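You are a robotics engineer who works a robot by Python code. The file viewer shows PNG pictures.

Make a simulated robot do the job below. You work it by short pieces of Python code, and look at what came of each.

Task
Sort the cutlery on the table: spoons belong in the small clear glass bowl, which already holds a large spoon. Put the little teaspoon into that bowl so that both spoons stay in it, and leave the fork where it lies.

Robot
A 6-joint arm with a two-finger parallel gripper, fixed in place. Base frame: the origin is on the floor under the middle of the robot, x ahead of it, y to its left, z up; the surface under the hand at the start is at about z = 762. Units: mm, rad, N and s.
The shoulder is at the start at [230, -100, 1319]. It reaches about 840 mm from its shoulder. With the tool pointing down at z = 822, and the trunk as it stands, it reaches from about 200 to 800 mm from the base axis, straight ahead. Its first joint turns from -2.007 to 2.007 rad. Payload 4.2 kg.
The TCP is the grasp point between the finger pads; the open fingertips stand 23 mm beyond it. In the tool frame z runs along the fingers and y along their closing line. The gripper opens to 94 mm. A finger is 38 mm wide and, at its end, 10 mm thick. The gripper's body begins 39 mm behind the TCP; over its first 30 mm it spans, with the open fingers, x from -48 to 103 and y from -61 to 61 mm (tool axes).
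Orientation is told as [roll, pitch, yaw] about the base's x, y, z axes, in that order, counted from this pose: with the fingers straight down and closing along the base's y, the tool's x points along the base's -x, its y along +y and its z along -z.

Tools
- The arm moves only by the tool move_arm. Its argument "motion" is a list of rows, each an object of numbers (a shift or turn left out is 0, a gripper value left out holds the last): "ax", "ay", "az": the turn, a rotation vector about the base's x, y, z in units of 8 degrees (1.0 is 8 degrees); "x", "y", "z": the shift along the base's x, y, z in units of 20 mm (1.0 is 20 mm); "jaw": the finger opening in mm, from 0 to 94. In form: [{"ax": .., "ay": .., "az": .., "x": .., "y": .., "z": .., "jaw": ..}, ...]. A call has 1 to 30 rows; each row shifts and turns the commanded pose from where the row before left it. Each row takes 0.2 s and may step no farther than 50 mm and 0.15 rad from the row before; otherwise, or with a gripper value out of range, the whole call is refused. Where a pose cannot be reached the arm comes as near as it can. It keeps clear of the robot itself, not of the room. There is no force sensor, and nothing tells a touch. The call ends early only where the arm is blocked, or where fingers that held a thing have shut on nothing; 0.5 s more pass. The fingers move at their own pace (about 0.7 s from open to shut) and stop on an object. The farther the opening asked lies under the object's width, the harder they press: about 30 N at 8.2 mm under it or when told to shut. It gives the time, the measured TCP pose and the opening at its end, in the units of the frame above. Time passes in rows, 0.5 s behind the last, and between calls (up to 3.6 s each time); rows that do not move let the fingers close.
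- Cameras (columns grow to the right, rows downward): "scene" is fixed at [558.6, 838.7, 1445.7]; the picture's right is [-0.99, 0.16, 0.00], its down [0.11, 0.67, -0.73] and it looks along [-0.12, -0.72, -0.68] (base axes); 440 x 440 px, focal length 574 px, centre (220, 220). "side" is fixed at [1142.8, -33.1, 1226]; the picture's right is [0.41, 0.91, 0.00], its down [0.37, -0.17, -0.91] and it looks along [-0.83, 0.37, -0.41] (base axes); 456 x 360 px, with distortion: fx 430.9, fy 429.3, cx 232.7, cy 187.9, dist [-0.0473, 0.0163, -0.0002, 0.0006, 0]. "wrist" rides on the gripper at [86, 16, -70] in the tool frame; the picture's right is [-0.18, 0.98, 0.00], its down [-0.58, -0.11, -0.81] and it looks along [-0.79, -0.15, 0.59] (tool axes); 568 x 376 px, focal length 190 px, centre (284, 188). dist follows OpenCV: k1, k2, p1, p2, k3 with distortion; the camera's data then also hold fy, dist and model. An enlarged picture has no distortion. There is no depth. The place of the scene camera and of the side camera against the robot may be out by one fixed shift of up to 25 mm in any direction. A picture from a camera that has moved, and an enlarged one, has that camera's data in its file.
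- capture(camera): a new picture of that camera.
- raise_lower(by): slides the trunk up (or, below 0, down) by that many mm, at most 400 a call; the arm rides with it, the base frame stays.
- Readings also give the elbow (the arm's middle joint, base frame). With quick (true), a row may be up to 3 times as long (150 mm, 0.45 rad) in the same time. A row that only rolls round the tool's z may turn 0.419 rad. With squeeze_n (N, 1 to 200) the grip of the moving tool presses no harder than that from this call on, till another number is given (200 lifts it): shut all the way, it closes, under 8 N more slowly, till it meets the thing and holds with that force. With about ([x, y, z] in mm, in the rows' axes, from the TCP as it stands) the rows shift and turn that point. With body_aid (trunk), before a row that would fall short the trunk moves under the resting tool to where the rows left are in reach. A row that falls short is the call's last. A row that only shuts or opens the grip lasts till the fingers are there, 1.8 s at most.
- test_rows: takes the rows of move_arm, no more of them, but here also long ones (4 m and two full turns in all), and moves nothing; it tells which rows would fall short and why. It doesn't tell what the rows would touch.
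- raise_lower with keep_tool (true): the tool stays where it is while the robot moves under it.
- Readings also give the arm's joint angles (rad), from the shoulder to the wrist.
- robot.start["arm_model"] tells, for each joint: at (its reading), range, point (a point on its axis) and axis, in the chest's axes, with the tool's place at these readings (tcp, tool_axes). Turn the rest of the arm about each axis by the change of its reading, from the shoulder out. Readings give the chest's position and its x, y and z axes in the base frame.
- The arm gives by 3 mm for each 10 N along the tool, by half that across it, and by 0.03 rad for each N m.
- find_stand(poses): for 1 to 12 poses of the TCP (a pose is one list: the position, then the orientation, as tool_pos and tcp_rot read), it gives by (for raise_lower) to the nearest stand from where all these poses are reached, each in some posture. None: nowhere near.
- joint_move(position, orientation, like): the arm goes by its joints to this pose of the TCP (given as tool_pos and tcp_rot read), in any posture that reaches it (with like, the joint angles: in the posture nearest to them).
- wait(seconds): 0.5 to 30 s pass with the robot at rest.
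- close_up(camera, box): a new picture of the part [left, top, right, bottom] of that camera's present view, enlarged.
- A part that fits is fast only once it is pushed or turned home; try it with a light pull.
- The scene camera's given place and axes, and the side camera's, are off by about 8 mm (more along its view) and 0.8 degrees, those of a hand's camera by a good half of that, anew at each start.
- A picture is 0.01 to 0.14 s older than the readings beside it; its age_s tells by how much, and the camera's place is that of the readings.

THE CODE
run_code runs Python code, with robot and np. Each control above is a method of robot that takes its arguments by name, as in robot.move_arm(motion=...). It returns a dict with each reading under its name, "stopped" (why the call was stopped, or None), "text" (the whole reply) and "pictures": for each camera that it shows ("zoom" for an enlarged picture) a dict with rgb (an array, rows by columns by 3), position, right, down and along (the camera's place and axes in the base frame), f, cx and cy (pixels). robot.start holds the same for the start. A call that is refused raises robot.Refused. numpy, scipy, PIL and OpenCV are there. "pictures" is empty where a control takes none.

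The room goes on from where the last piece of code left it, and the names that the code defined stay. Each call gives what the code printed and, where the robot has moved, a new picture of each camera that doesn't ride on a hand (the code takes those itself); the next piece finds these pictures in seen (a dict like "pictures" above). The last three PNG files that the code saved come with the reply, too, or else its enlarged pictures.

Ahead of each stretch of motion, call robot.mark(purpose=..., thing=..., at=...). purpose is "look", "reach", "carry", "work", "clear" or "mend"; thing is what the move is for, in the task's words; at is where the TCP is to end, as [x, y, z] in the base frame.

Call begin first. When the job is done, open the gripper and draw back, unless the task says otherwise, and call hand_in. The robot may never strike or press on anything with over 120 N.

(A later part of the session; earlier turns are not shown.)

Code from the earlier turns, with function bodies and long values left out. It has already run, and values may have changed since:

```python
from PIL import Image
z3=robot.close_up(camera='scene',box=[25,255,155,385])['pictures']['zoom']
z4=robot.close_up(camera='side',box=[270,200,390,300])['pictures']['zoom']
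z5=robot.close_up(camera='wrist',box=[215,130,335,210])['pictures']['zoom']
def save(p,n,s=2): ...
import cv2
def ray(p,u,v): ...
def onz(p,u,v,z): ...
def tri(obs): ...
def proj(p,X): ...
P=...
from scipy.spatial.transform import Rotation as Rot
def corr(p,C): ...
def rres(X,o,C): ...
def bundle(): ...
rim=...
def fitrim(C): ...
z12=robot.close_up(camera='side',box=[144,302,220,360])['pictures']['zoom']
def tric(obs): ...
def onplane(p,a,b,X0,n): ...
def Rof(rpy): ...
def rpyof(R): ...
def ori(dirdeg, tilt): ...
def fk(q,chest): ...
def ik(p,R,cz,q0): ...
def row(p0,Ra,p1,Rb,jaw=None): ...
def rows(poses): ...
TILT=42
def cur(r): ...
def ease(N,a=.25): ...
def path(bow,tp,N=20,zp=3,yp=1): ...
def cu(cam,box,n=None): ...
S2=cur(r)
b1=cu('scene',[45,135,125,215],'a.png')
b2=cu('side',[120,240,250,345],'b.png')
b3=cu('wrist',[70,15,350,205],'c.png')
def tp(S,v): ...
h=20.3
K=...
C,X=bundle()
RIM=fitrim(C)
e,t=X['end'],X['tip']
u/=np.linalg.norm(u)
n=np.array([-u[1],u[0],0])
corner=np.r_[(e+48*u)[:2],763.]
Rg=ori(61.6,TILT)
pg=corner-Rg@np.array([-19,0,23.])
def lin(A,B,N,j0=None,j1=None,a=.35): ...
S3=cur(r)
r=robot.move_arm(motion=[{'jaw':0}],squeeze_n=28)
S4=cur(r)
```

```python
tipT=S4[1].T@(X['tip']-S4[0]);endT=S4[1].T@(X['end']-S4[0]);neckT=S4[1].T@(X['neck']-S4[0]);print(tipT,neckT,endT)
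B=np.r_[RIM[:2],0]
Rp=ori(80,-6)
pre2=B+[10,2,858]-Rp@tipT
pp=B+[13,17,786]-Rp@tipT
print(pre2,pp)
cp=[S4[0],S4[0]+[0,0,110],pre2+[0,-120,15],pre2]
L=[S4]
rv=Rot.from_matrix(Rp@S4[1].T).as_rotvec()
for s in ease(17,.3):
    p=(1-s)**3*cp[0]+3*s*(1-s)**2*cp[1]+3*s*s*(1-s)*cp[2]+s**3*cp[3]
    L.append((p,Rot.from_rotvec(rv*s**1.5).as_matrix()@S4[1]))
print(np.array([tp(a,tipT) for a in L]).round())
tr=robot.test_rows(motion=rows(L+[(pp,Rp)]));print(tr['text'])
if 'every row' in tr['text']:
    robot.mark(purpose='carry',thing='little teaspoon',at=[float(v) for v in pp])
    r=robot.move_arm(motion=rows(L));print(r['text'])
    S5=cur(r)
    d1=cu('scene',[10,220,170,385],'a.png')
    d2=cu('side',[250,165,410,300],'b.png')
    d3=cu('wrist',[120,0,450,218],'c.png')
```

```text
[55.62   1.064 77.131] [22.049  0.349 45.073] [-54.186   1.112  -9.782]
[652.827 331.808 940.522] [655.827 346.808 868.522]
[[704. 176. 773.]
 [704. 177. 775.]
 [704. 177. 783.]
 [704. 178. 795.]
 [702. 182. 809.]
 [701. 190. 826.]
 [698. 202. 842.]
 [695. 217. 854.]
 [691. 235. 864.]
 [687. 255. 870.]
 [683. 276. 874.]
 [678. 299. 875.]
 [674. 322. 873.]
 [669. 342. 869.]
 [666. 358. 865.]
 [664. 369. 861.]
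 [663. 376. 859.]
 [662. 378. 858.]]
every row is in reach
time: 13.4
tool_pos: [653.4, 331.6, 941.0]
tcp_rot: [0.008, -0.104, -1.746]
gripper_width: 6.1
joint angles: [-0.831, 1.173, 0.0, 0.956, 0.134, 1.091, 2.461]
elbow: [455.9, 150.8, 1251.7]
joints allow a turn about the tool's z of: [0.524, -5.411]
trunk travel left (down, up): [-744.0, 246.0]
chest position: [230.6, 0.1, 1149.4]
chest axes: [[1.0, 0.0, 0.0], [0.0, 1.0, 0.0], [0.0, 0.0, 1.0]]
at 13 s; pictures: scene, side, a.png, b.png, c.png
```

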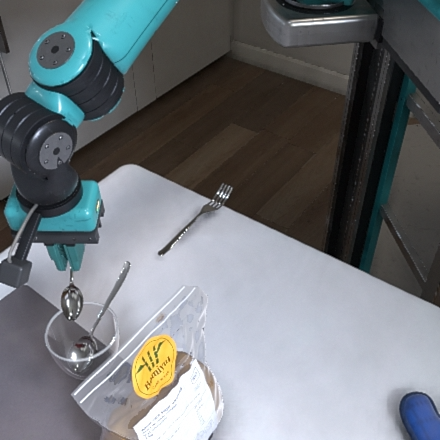

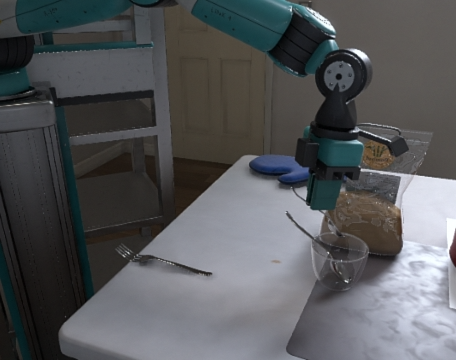

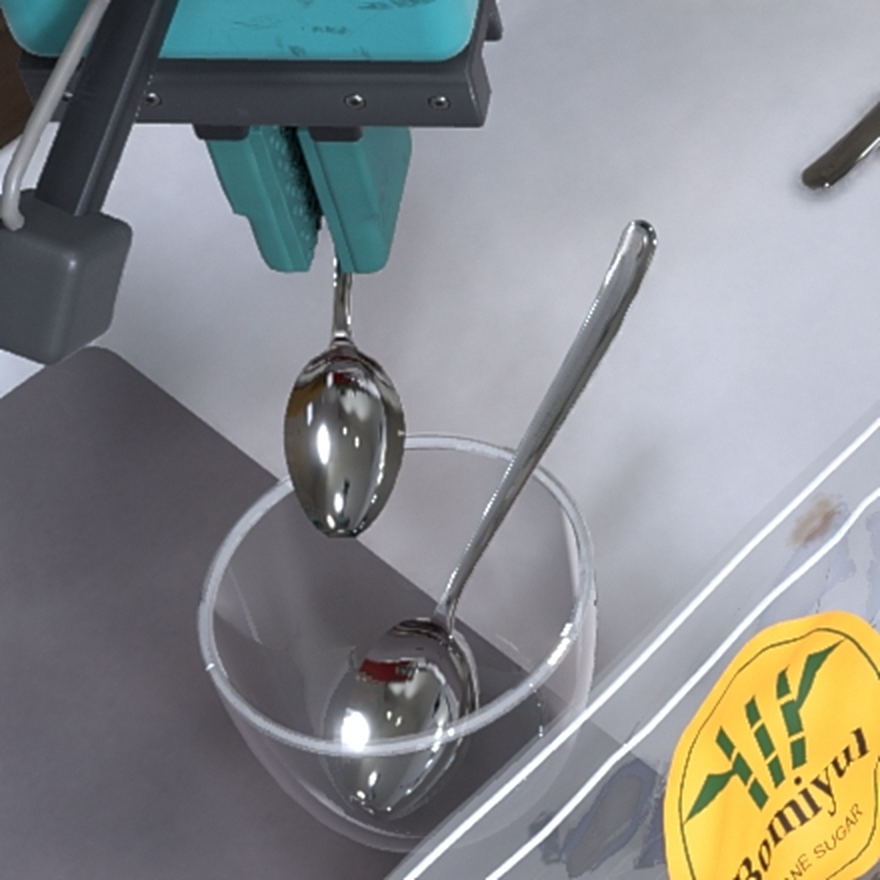

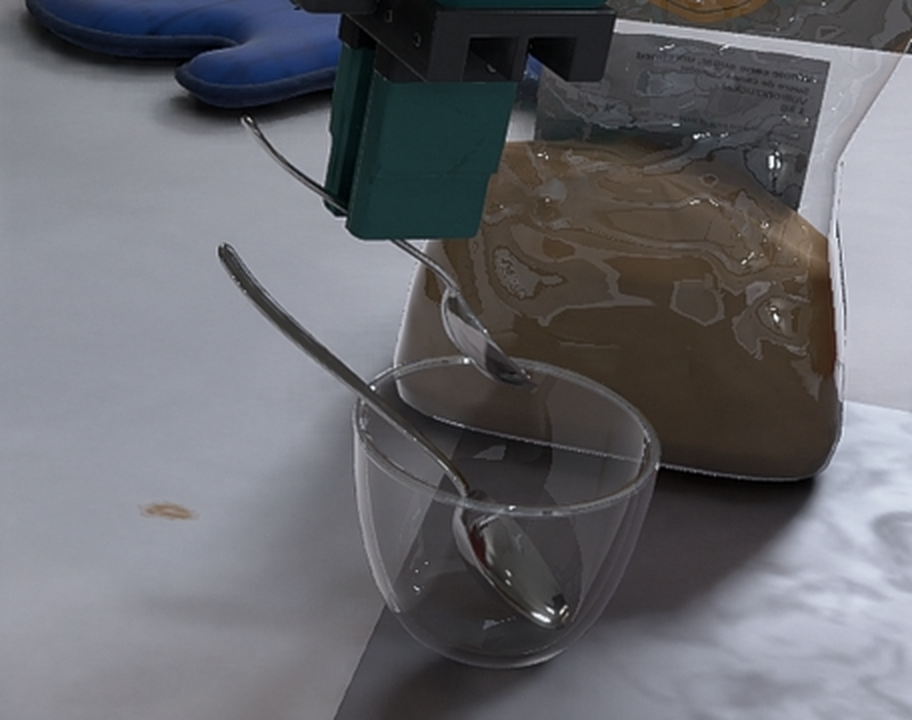

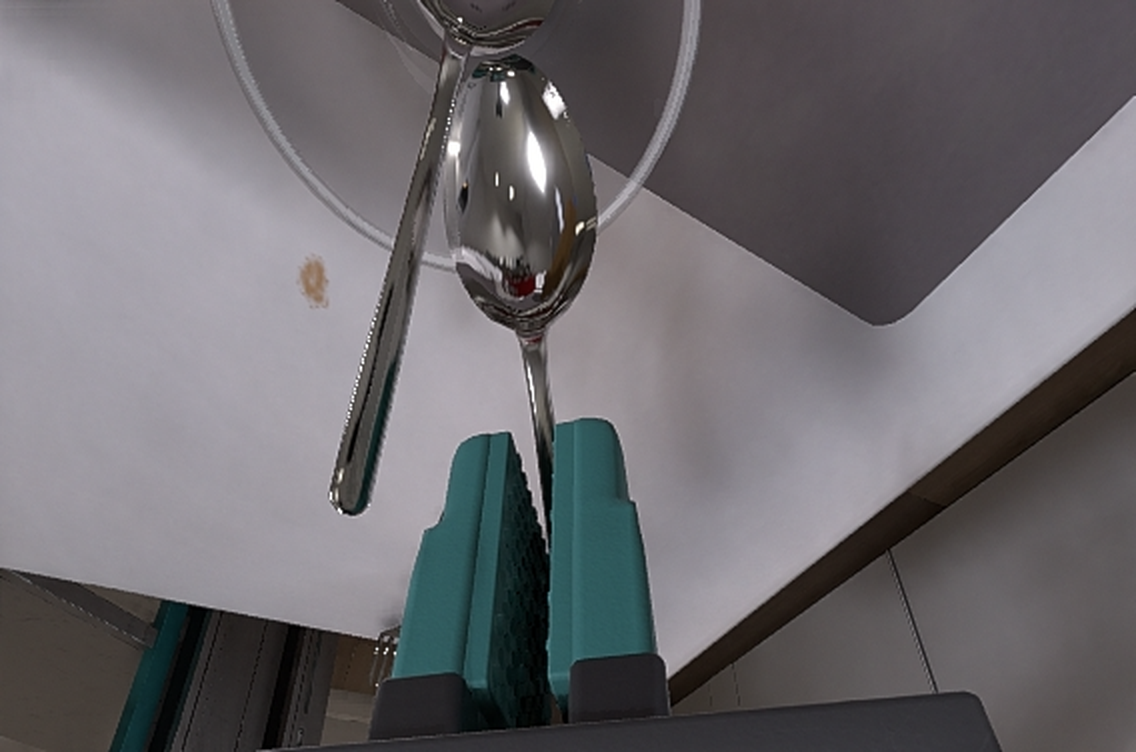

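```python
P['bigend'].append((d3,174,257.5));P['stain'].append((d3,157,140))
P['tip5']=[(d1,170.5,269),(d2,268,193),(d3,250,28)]
P['bigneck']=[(z3,223,273),(z4,235,206),(d3,228,26)]
rim.append((d3,[(211,0),(232,90),(280,168),(350,230),(430,267),(620,210),(668,140),(695,70),(704,0)]))
C,X=bundle();RIM=fitrim(C);B=np.r_[RIM[:2],0]
print(tp(S5,tipT))
bt=tric([(z3,168,401),(z4,301,297),(z5,418,190)]);print(bt);bt=bt[0]
def spoon(ws=1):
    pts=[]
    for s in np.arange(0,94,1.):
        hh=np.interp(s,[0,16,29,42,54,67,79,89,94],[1.5,1,2.1,4.9,7.6,10.1,12.4,13,11.5]);w=np.interp(s,[0,25,80,94],[4.5,5.2,2.2,2.6])
        for y in np.linspace(-w,w,5):
            for dz in(-1.2,1.2):pts.append((s,y*ws,hh+dz))
    for a in np.linspace(0,1,14):
        for th in np.linspace(0,2*np.pi,60):
            x=a*np.cos(th);y=a*np.sin(th)
            pts.append((117+23*x,14.2*y*(1-.15*x)*ws,10.7*a**2.3))
    return np.array(pts)
def place(pts,E,T):
    sc=np.linalg.norm(T-E)/140.3
    a=(T-E)/np.linalg.norm(T-E);b=np.cross([0,0,1],a);b/=np.linalg.norm(b);c=np.cross(a,b)
    a0=np.array([140,0,9.2]);a0/=np.linalg.norm(a0);M0=np.stack([a0,[0,1,0],np.cross(a0,[0,1,0])],1)
    return E+sc*(pts-[0,0,1.5])@M0@np.stack([a,b,c],1).T
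big=place(spoon(1.14),X['bigend'],bt)
tea=(place(spoon(),X['end'],X['tip'])-S4[0])@S4[1]
th=np.linspace(0,2*np.pi,200)
glass=np.array([B+[rr*np.cos(a),rr*np.sin(a),z] for z in np.arange(766,836,1.5) for rr in [np.interp(z,[766,770,778,800,835],[22,28,33.5,41,44.5])] for a in th]+[B+[47.4*np.cos(a),47.4*np.sin(a),RIM[2]] for a in th])
fing=np.array([(x,y,z) for x in np.linspace(-19,19,14) for y in (-21,-16,-10,-3,3,10,16,21) for z in (23,15,5)]+[(x,y,z) for x in np.linspace(-19,19,14) for y in (-25,25) for z in (5,-10,-25,-39)]+[(x,y,-39) for x in np.linspace(-48,48,14) for y in np.linspace(-61,61,14)])
from scipy.spatial import cKDTree
kb,kg=cKDTree(big),cKDTree(glass)
for d,tl in [(80,-6),(75,-6),(75,-9),(70,-6)]:
  for off in [(13,17),(16,19),(16,22)]:
    R=ori(d,tl)
    for z in np.arange(810,768,-1.):
        p=B+[*off,z]-R@tipT;Q=p+tea@R.T;F=p+fing@R.T
        c=[kb.query(Q)[0].min(),kg.query(Q)[0].min(),kb.query(F)[0].min(),kg.query(F)[0].min()]
        if c[0]<2 or c[1]<2 or c[3]<4.5:break
    print(d,tl,off,z,np.round(c,1),p.round(1))
def overlay(p,sets,nm):
    im=cv2.resize(p['rgb'],None,fx=2,fy=2,interpolation=cv2.INTER_CUBIC)
    for Q,col in sets:
        for a,b in proj(corr(p,C),Q)*2: cv2.circle(im,(int(a),int(b)),1,col,-1)
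    Image.fromarray(im).save(nm)
sets=[(big[::7],(255,0,0)),(glass[::37],(0,255,0)),((S5[0]+tea@S5[1].T)[::7],(255,255,0))]
overlay(d1,sets,'a.png');overlay(d2,sets,'b.png');overlay(d3,sets,'c.png')
```

```text
[[13.52  10.726  5.915  0.006 -0.006 -0.002]
 [-1.073 12.567 10.221  0.008 -0.003  0.006]
 [ 2.1    2.434  0.249 -0.008 -0.004 -0.01 ]] 32.313608852515856
tip [704.2 176.6 772.7] [0.6 0.6 0.7] [0.7, 0.9, 0.8, 0.4]
neck [681.5 136.1 773.9] [0.5 0.5 0.7] [0.2, 0.4, 0.9, 0.5]
end [637.9  53.8 763.5] [0.6 0.6 1. ] [0.4, 0.0, 0.4]
bigend [585.4 310.9 883.5] [0.6 0.6 0.6] [0.3, 0.3, 0.6, 0.2]
stain [551.8 315.  762.1] [0.6 0.5 0.5] [0.4, 0.6, 0.3, 0.5, 0.3, 1.1]
forkend [543.7 190.5 764.6] [0.6 0.5 0.7] [0.7, 0.3, 0.3, 0.8]
tine1 [414.7  45.7 783.2] [0.6 0.8 0.9] [0.5, 0.2, 1.1, 0.9]
tine4 [401.3  59.7 782.9] [0.6 0.8 0.9] [0.3, 0.2, 0.5, 0.3]
bagA [522.9 466.  998.5] [1.1 1.1 1. ] [0.1, 0.1]
bagB [627.6 570.1 998.1] [1.3 1.3 1.3] [0.4, 0.4]
matc [753.4 219.3 762.5] [2.5 2.5 3.1] [0.2, 0.2]
tip5 [661.4 377.3 856.8] [0.7 0.7 1. ] [0.5, 1.3, 0.7]
bigneck [644.4 368.7 811.1] [0.7 0.6 1. ] [0.3, 0.8, 0.5]
[array([ 1.6, -1.1]), array([ 0.3, -1.2]), array([ 0. , -1.5]), array([1.2, 0.7]), array([1.7, 2.1]), array([1.2, 0.5]), array([-0.3,  1.2]), array([-0.9,  0.9]), array([0.5, 0.7]), array([-0.2, -0.5]), array([-0.3,  0.5]), array([ 0.7, -0.4]), array([1.1, 0.1]), array([-1.2, -0.4]), array([-0.3,  1.1]), array([ 0.6, -1.3]), array([ 0.5, -0.8]), array([0.4, 0.3]), array([-1.5, -0.2])]
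rim [651.438 376.381 835.309  47.461] 0.8890527786308483
[663.302 377.897 858.523]
(array([669.9, 395.8, 767. ]), [2.9, 1.7, 3.2])
80 -6 (13, 17) 782.0 [2.  7.  7.8 6.9] [655.2 347.  864.5]
80 -6 (16, 19) 779.0 [3.2 5.6 8.2 3.8] [658.2 349.  861.5]
80 -6 (16, 22) 779.0 [6.  5.2 7.9 4.2] [658.2 352.  861.5]
75 -6 (13, 17) 785.0 [ 1.9 10.2  5.7 10.1] [651.2 348.  867.5]
75 -6 (16, 19) 779.0 [3.4 6.6 4.5 4.2] [654.2 350.  861.5]
75 -6 (16, 22) 778.0 [6.  4.8 3.5 3.6] [654.2 353.  860.5]
75 -9 (13, 17) 776.0 [2.2 7.5 2.7 4.3] [652.3 352.2 860.9]
75 -9 (16, 19) 776.0 [4.  5.4 4.7 4.4] [655.3 354.2 860.9]
75 -9 (16, 22) 775.0 [6.1 3.1 3.8 4. ] [655.3 357.2 859.9]
70 -6 (13, 17) 789.0 [ 1.8 14.   3.6 14.2] [647.3 349.3 871.5]
70 -6 (16, 19) 779.0 [3.8 7.3 0.2 4.5] [650.3 351.3 861.5]
70 -6 (16, 22) 778.0 [6.3 5.  0.7 3.9] [650.3 354.3 860.5]
at 13 s; pictures: a.png, b.png, c.png
```

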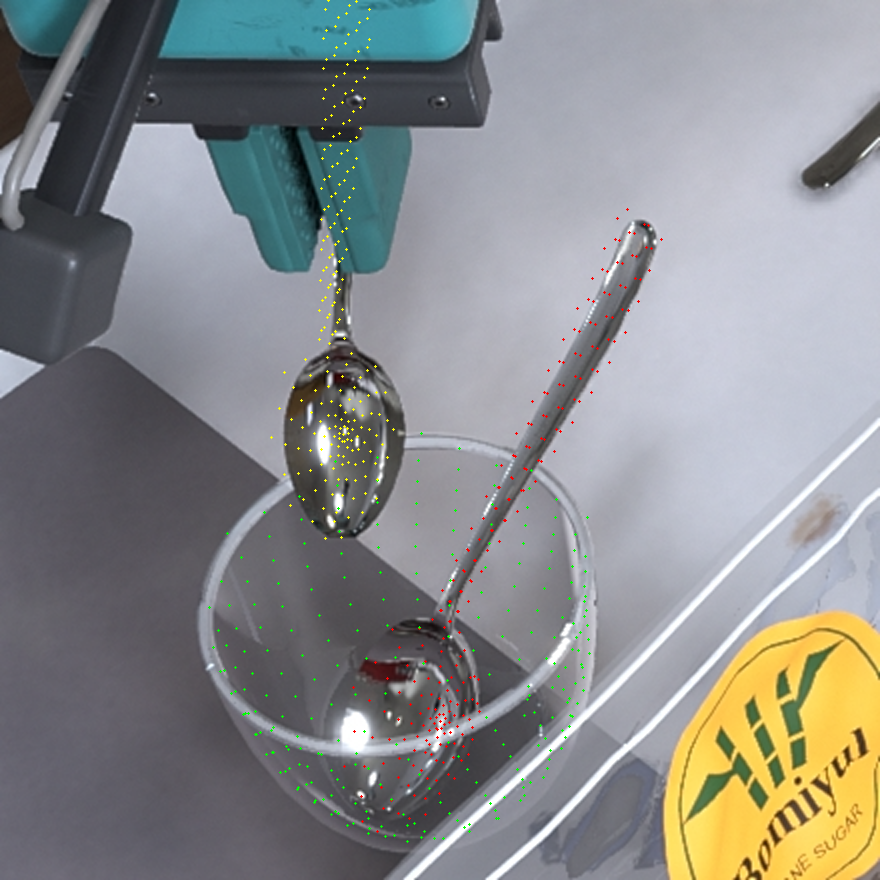

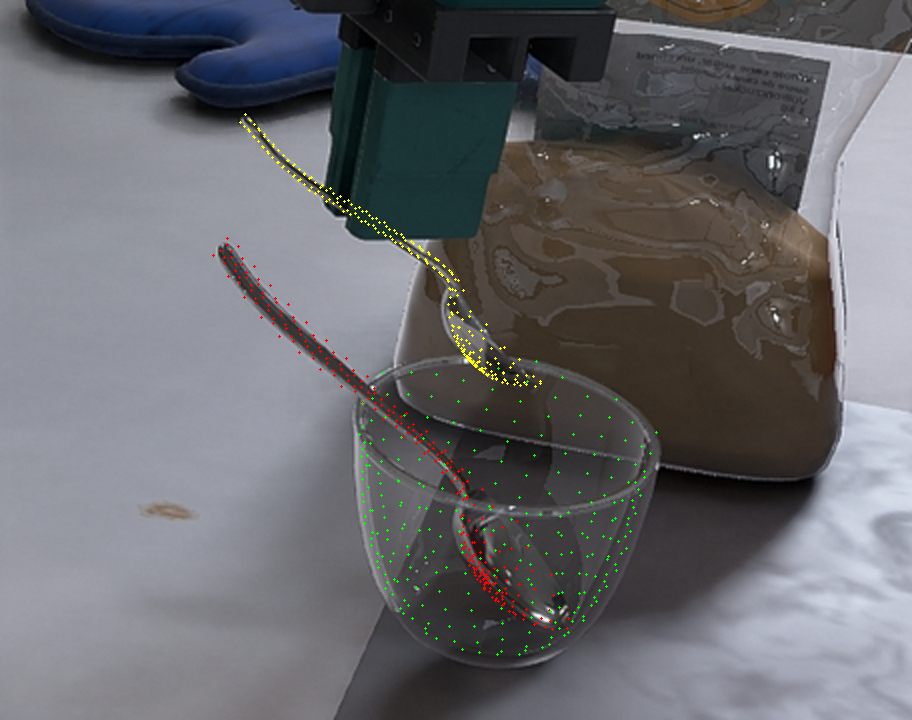

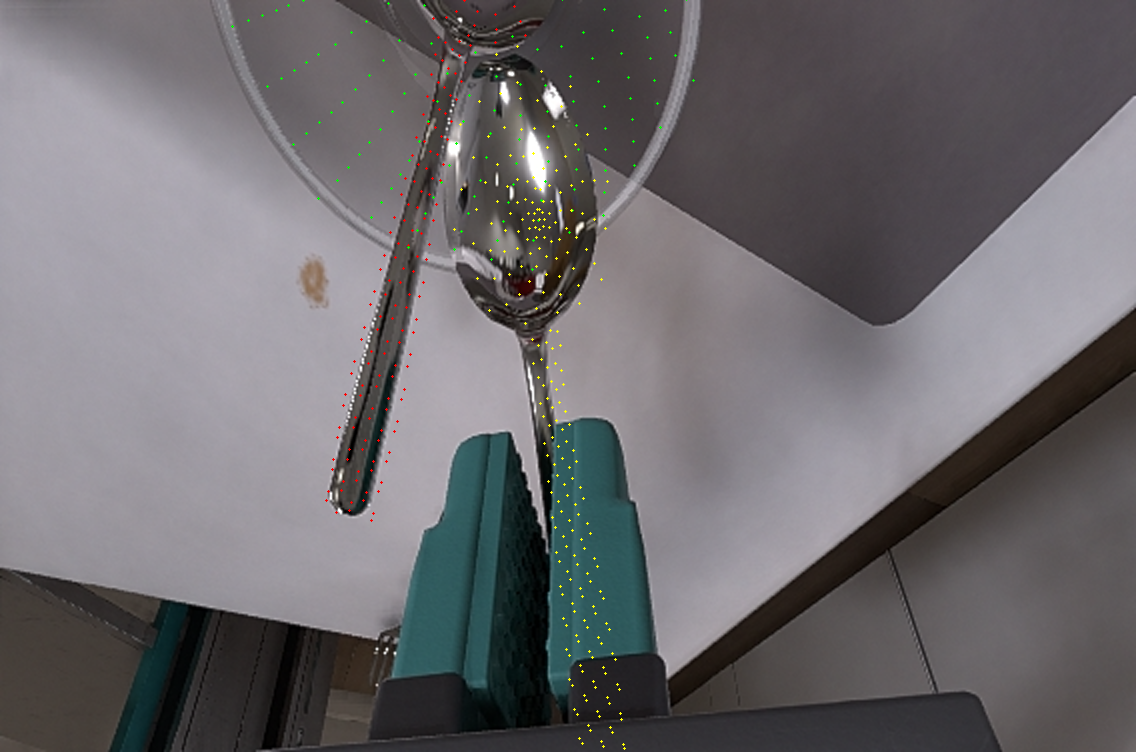

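```python
pp=B+[16.5,20,780.5]-Rp@tipT
L=lin(S5,(pp,Rp),9)
for a in L:
    Q=a[0]+tea@a[1].T;F=a[0]+fing@a[1].T
    print(np.round([kb.query(Q)[0].min(),kg.query(Q)[0].min(),kb.query(F)[0].min(),kg.query(F)[0].min()],1))
tr=robot.test_rows(motion=rows(L));print(tr['text'])
if 'every row' in tr['text']:
    robot.mark(purpose='carry',thing='little teaspoon',at=[float(v) for v in pp])
    r=robot.move_arm(motion=rows(L));print(r['text'],pp)
    S6=cur(r)
    e1=cu('scene',[10,235,170,395],'a.png')
    e2=cu('side',[265,190,395,300],'b.png')
    e3=cu('wrist',[120,0,450,218],'c.png')
```

```text
[41.  37.3 52.9 81.2]
[39.5 35.7 51.7 79.2]
[35.3 31.4 48.5 72.9]
[28.2 25.2 43.2 62.5]
[20.2 19.8 36.  49.5]
[12.8 17.6 28.4 36.6]
[ 8.2 15.8 20.5 23.8]
[ 6.2 11.1 14.2 13.6]
[ 5.   7.9 10.6  7.5]
[4.7 6.8 9.4 5.4]
every row is in reach
time: 15.6
tool_pos: [659.1, 349.5, 863.4]
tcp_rot: [-0.001, -0.103, -1.745]
gripper_width: 6.1
joint angles: [-0.838, 1.422, 0.0, 0.679, 0.124, 1.127, 2.475]
elbow: [464.3, 160.3, 1163.9]
joints allow a turn about the tool's z of: [0.524, -5.411]
trunk travel left (down, up): [-744.0, 246.0]
chest position: [230.7, 0.1, 1149.4]
chest axes: [[1.0, 0.0, -0.0001], [0.0, 1.0, 0.0], [0.0001, 0.0, 1.0]] [658.685 350.031 863.022]
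at 16 s; pictures: scene, side, a.png, b.png, c.png
```

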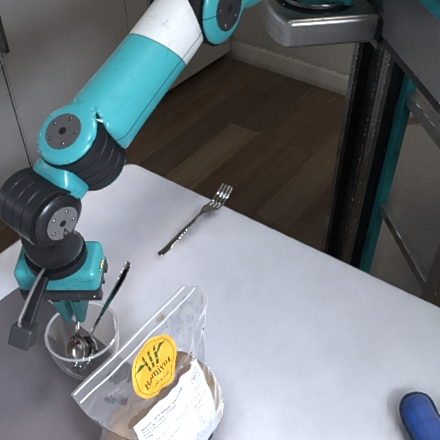

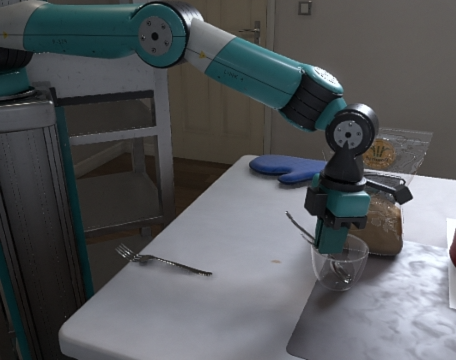

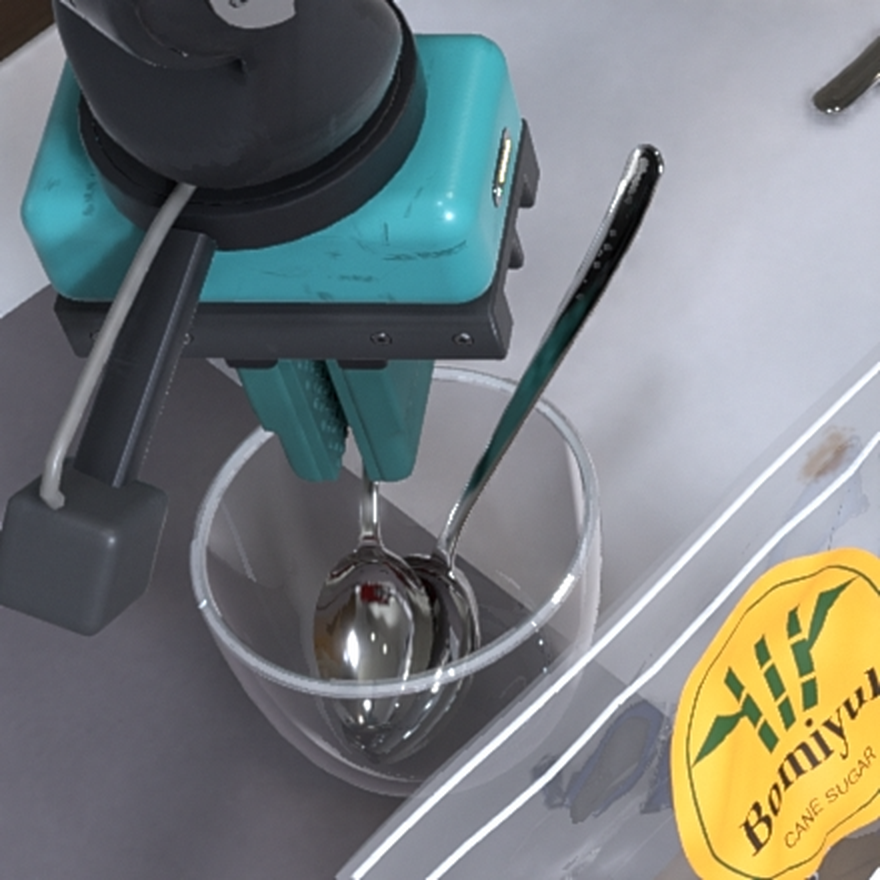

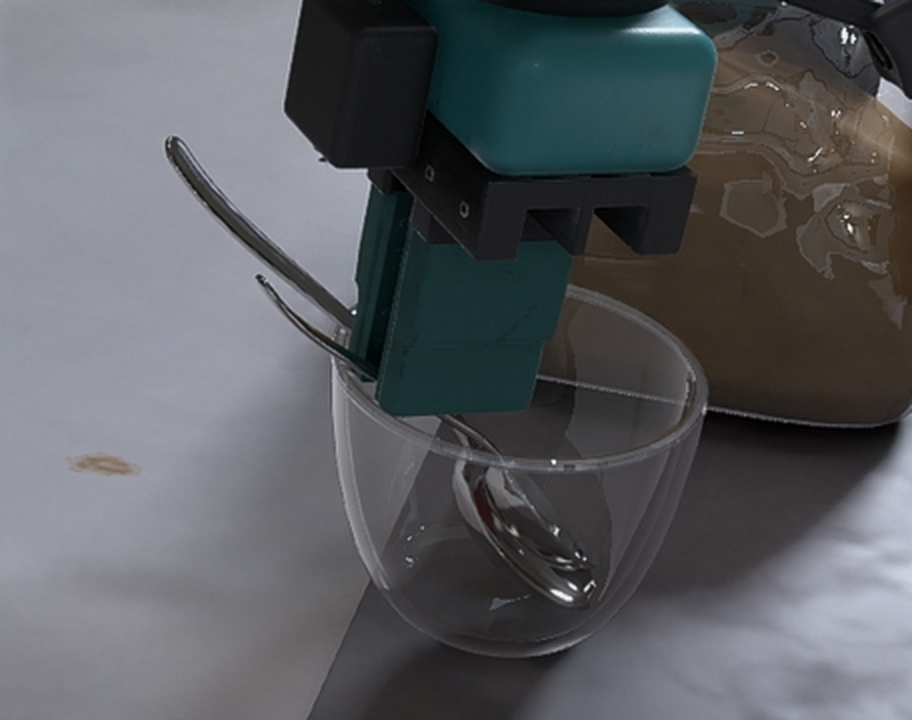

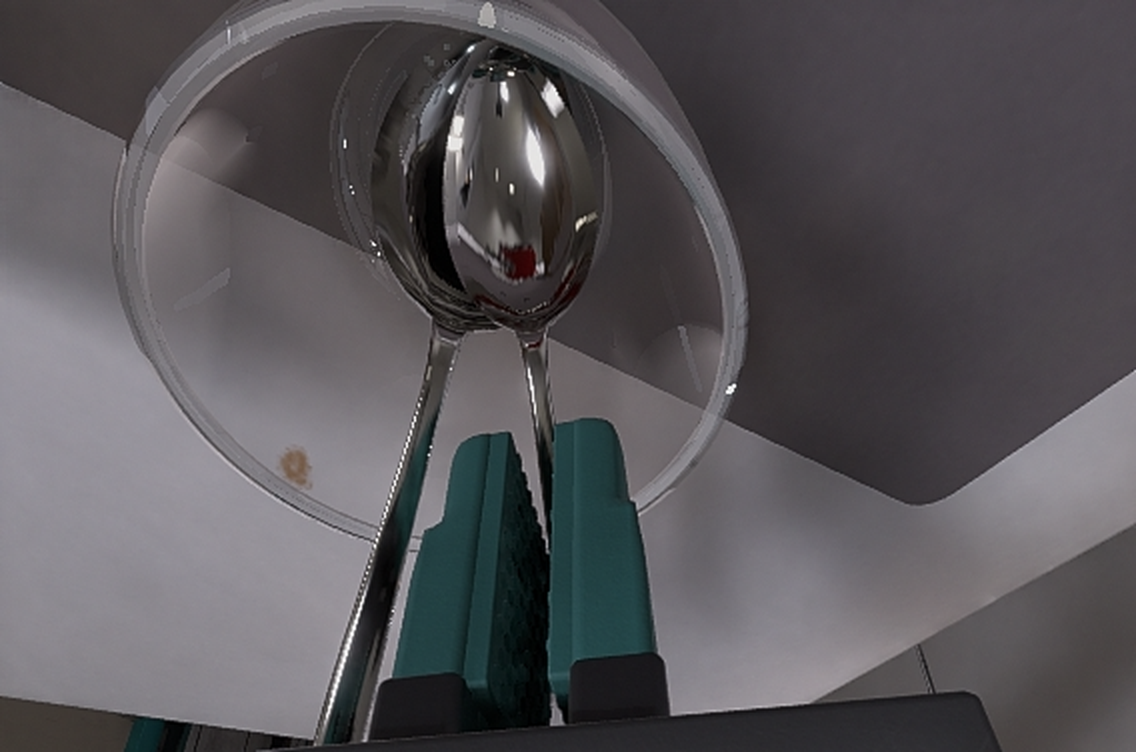

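```python
out=S6[0]+[-10,-55,135]
robot.mark(purpose='clear',thing='little teaspoon',at=[float(v) for v in out])
r=robot.move_arm(motion=[{'jaw':21}]);print(r['text'])
S7=cur(r)
e1=cu('scene',[10,235,170,395],'a.png')
e2=cu('side',[265,190,395,300],'b.png')
e3=cu('wrist',[120,0,450,218],'c.png')
```

```text
time: 16.2
tool_pos: [659.2, 349.6, 863.1]
tcp_rot: [-0.001, -0.103, -1.745]
gripper_width: 21.2
joint angles: [-0.838, 1.424, 0.0, 0.675, 0.124, 1.127, 2.473]
elbow: [465.6, 159.4, 1162.3]
joints allow a turn about the tool's z of: [0.524, -5.411]
trunk travel left (down, up): [-744.0, 246.0]
chest position: [230.7, 0.1, 1149.4]
chest axes: [[1.0, 0.0, -0.0001], [0.0, 1.0, 0.0], [0.0001, 0.0, 1.0]]
at 16 s; pictures: scene, side, a.png, b.png, c.png
```

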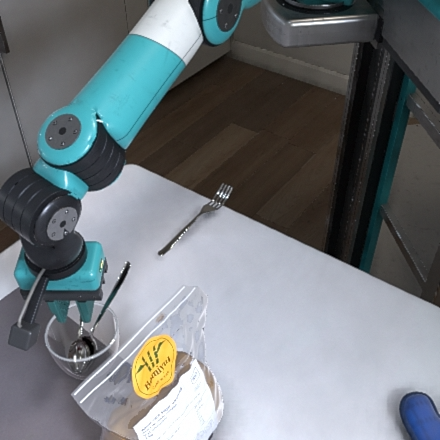

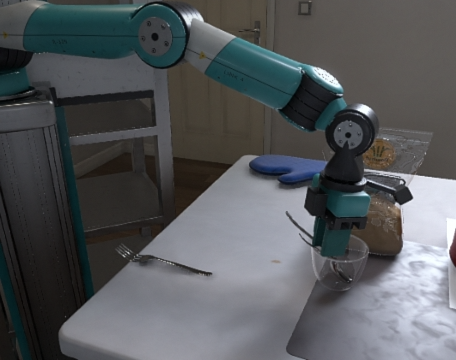

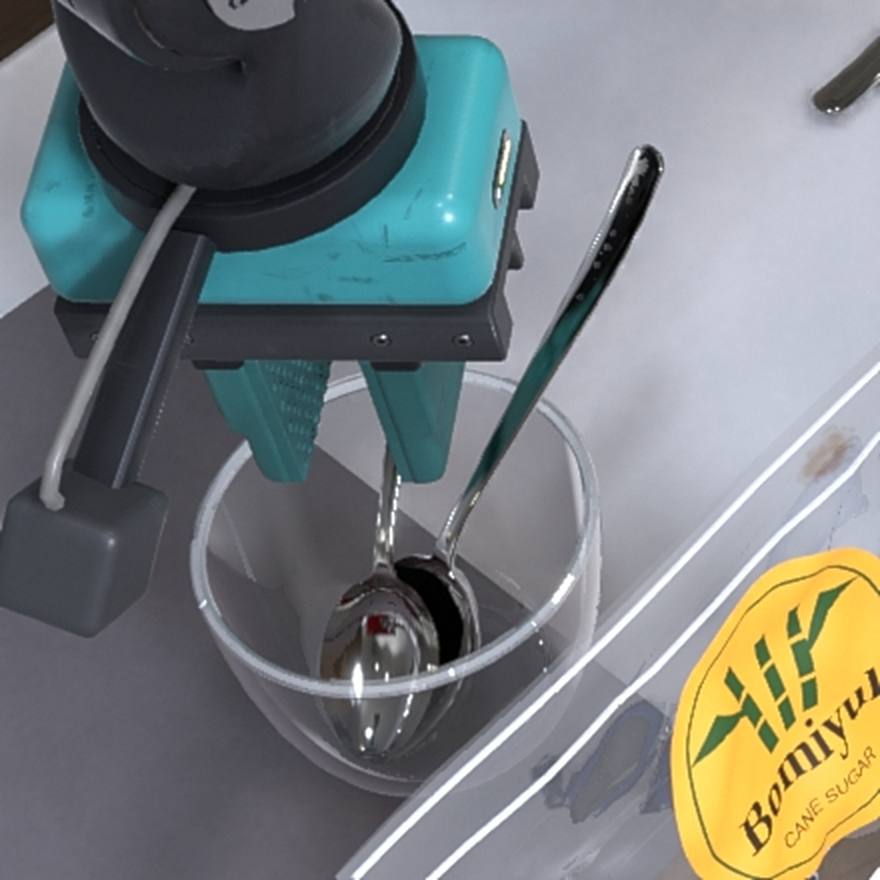

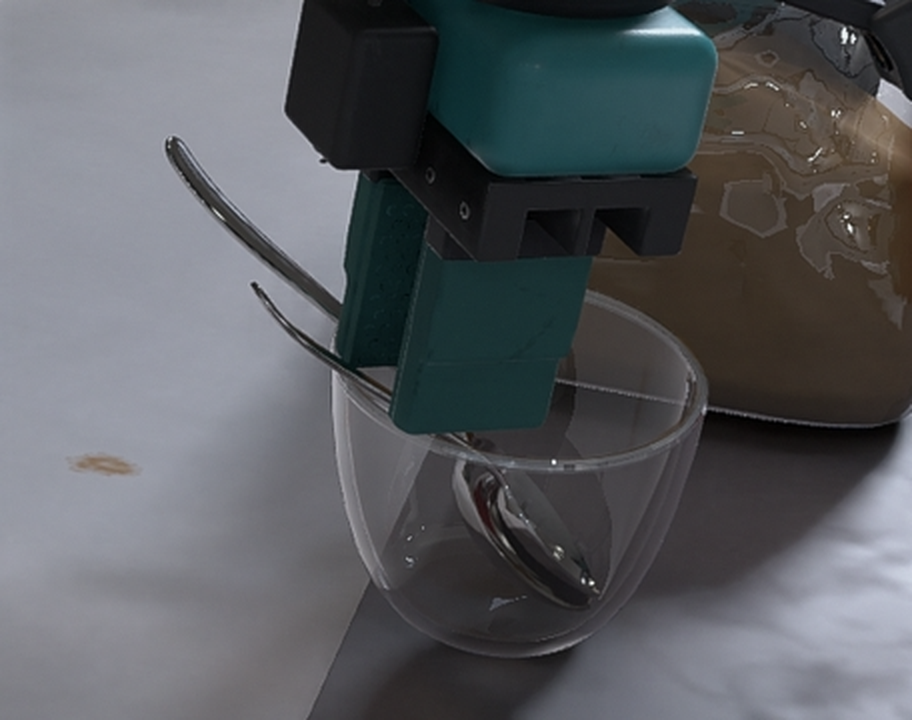

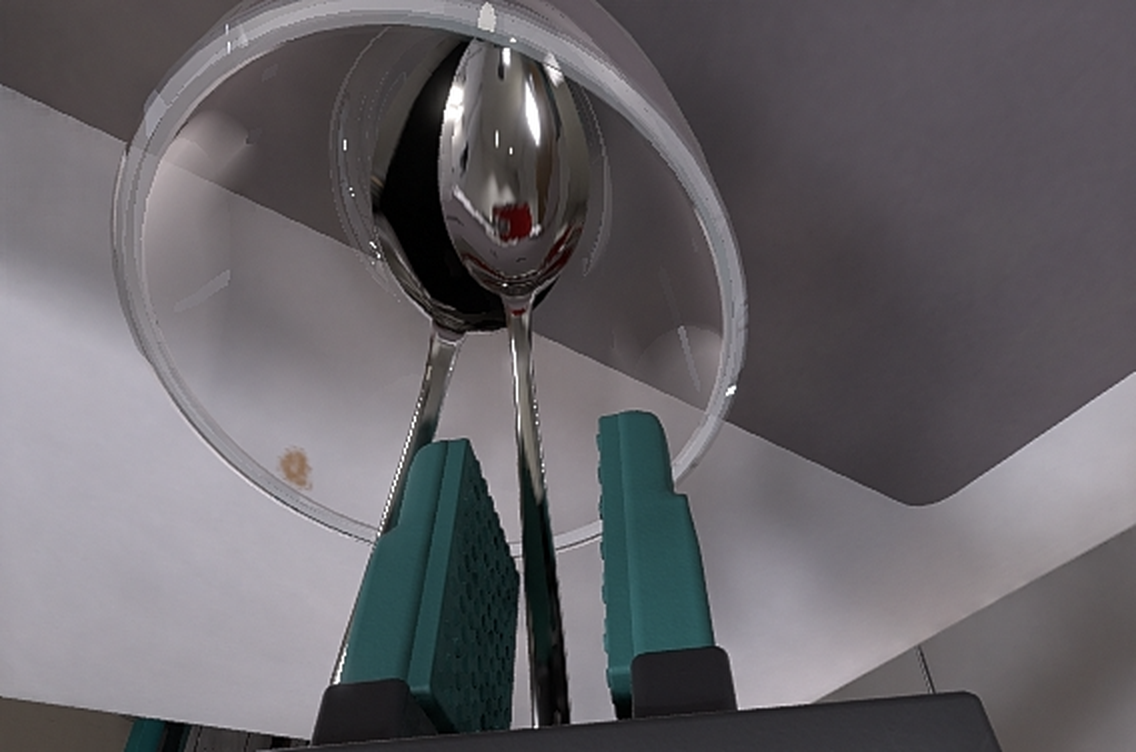

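```python
out=S7[0]+[-10,-70,150]
robot.mark(purpose='clear',thing='little teaspoon',at=[float(v) for v in out])
L=[S7]
for s in ease(10,.3):
    p=S7[0]+np.array([-10*s**3,-70*s**3,150*s])
    L.append((p,ori(80,-6*(1-s)),21+73*float(np.clip((s-.45)/.45,0,1))))
tr=robot.test_rows(motion=rows(L));print(tr['text'])
if 'every row' in tr['text']:
    r=robot.move_arm(motion=rows(L));print(r['text'])
    f1=cu('scene',[25,255,155,385],'a.png')
    f2=cu('side',[270,200,390,300],'b.png')
    f3=cu('scene',[110,150,250,290],'c.png')
```

```text
every row is in reach
time: 18.7
tool_pos: [649.2, 279.2, 1013.7]
tcp_rot: [0.001, -0.005, -1.745]
gripper_width: 94.2
joint angles: [-0.738, 0.878, 0.0, 1.323, 0.005, 0.942, 2.478]
elbow: [444.7, 99.0, 1342.5]
joints allow a turn about the tool's z of: [0.524, -5.411]
trunk travel left (down, up): [-744.0, 246.0]
chest position: [230.7, 0.1, 1149.3]
chest axes: [[1.0, 0.0, -0.0001], [0.0, 1.0, 0.0], [0.0001, 0.0, 1.0]]
at 19 s; pictures: scene, side, a.png, b.png, c.png
```

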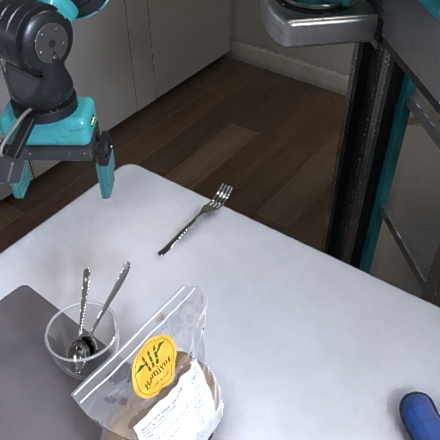

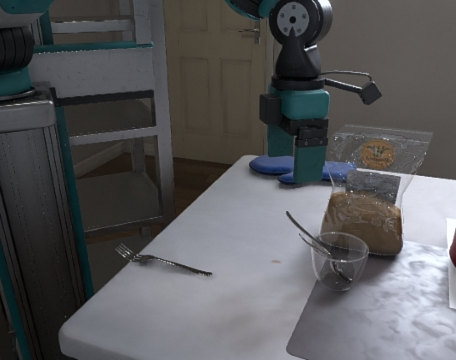

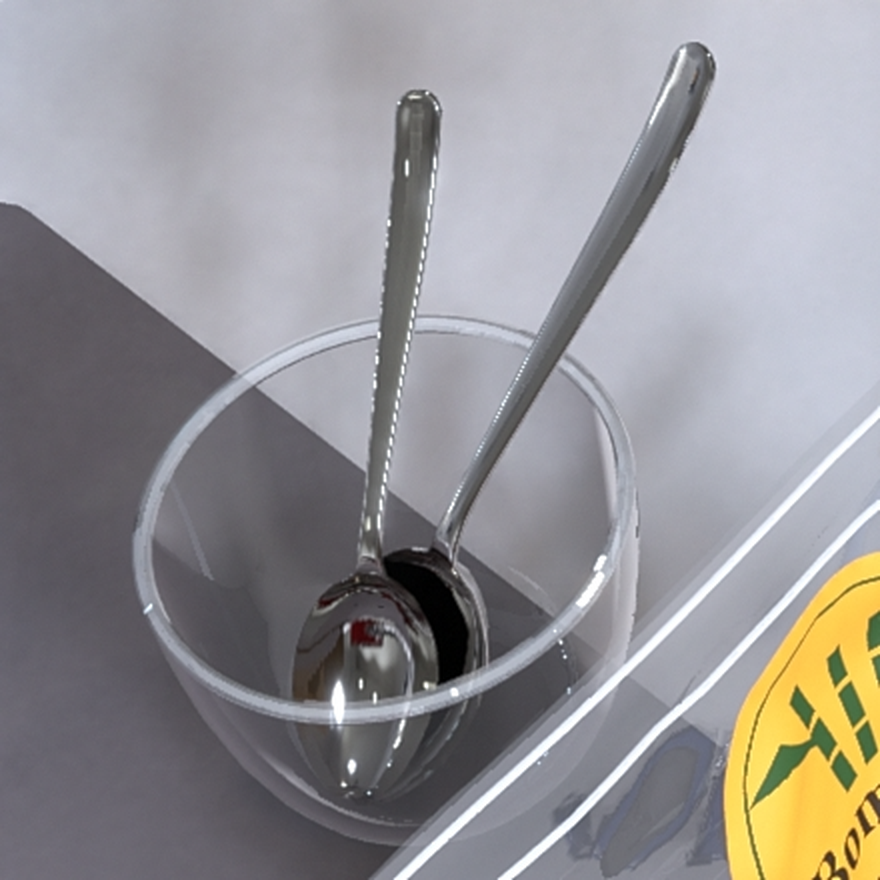

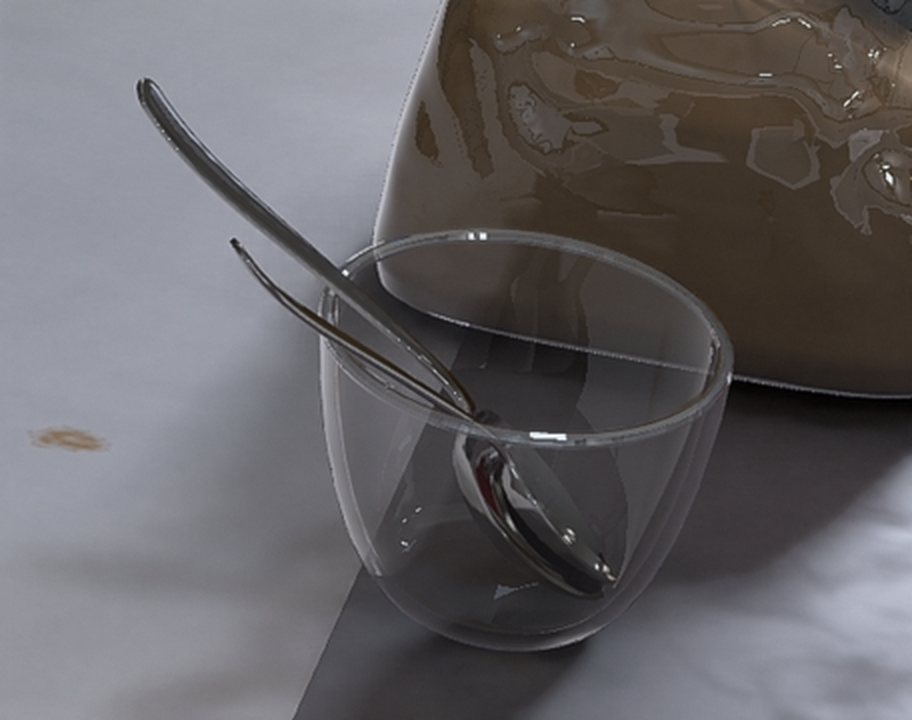

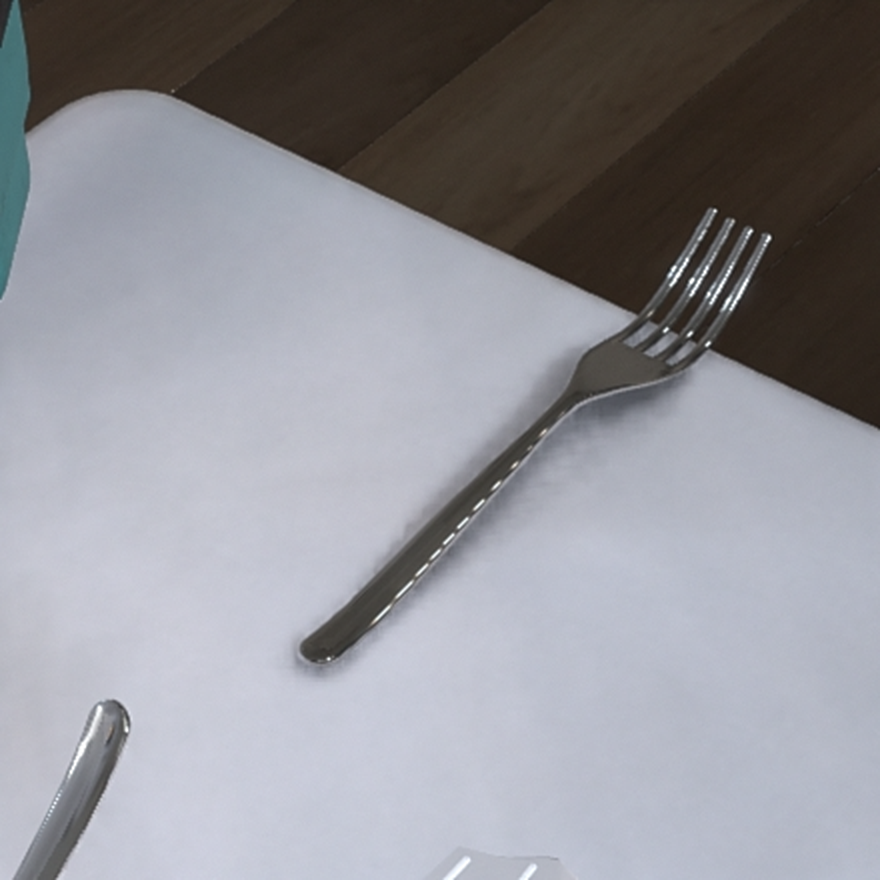

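Request:
hand_in()

```text
Handed in.
```

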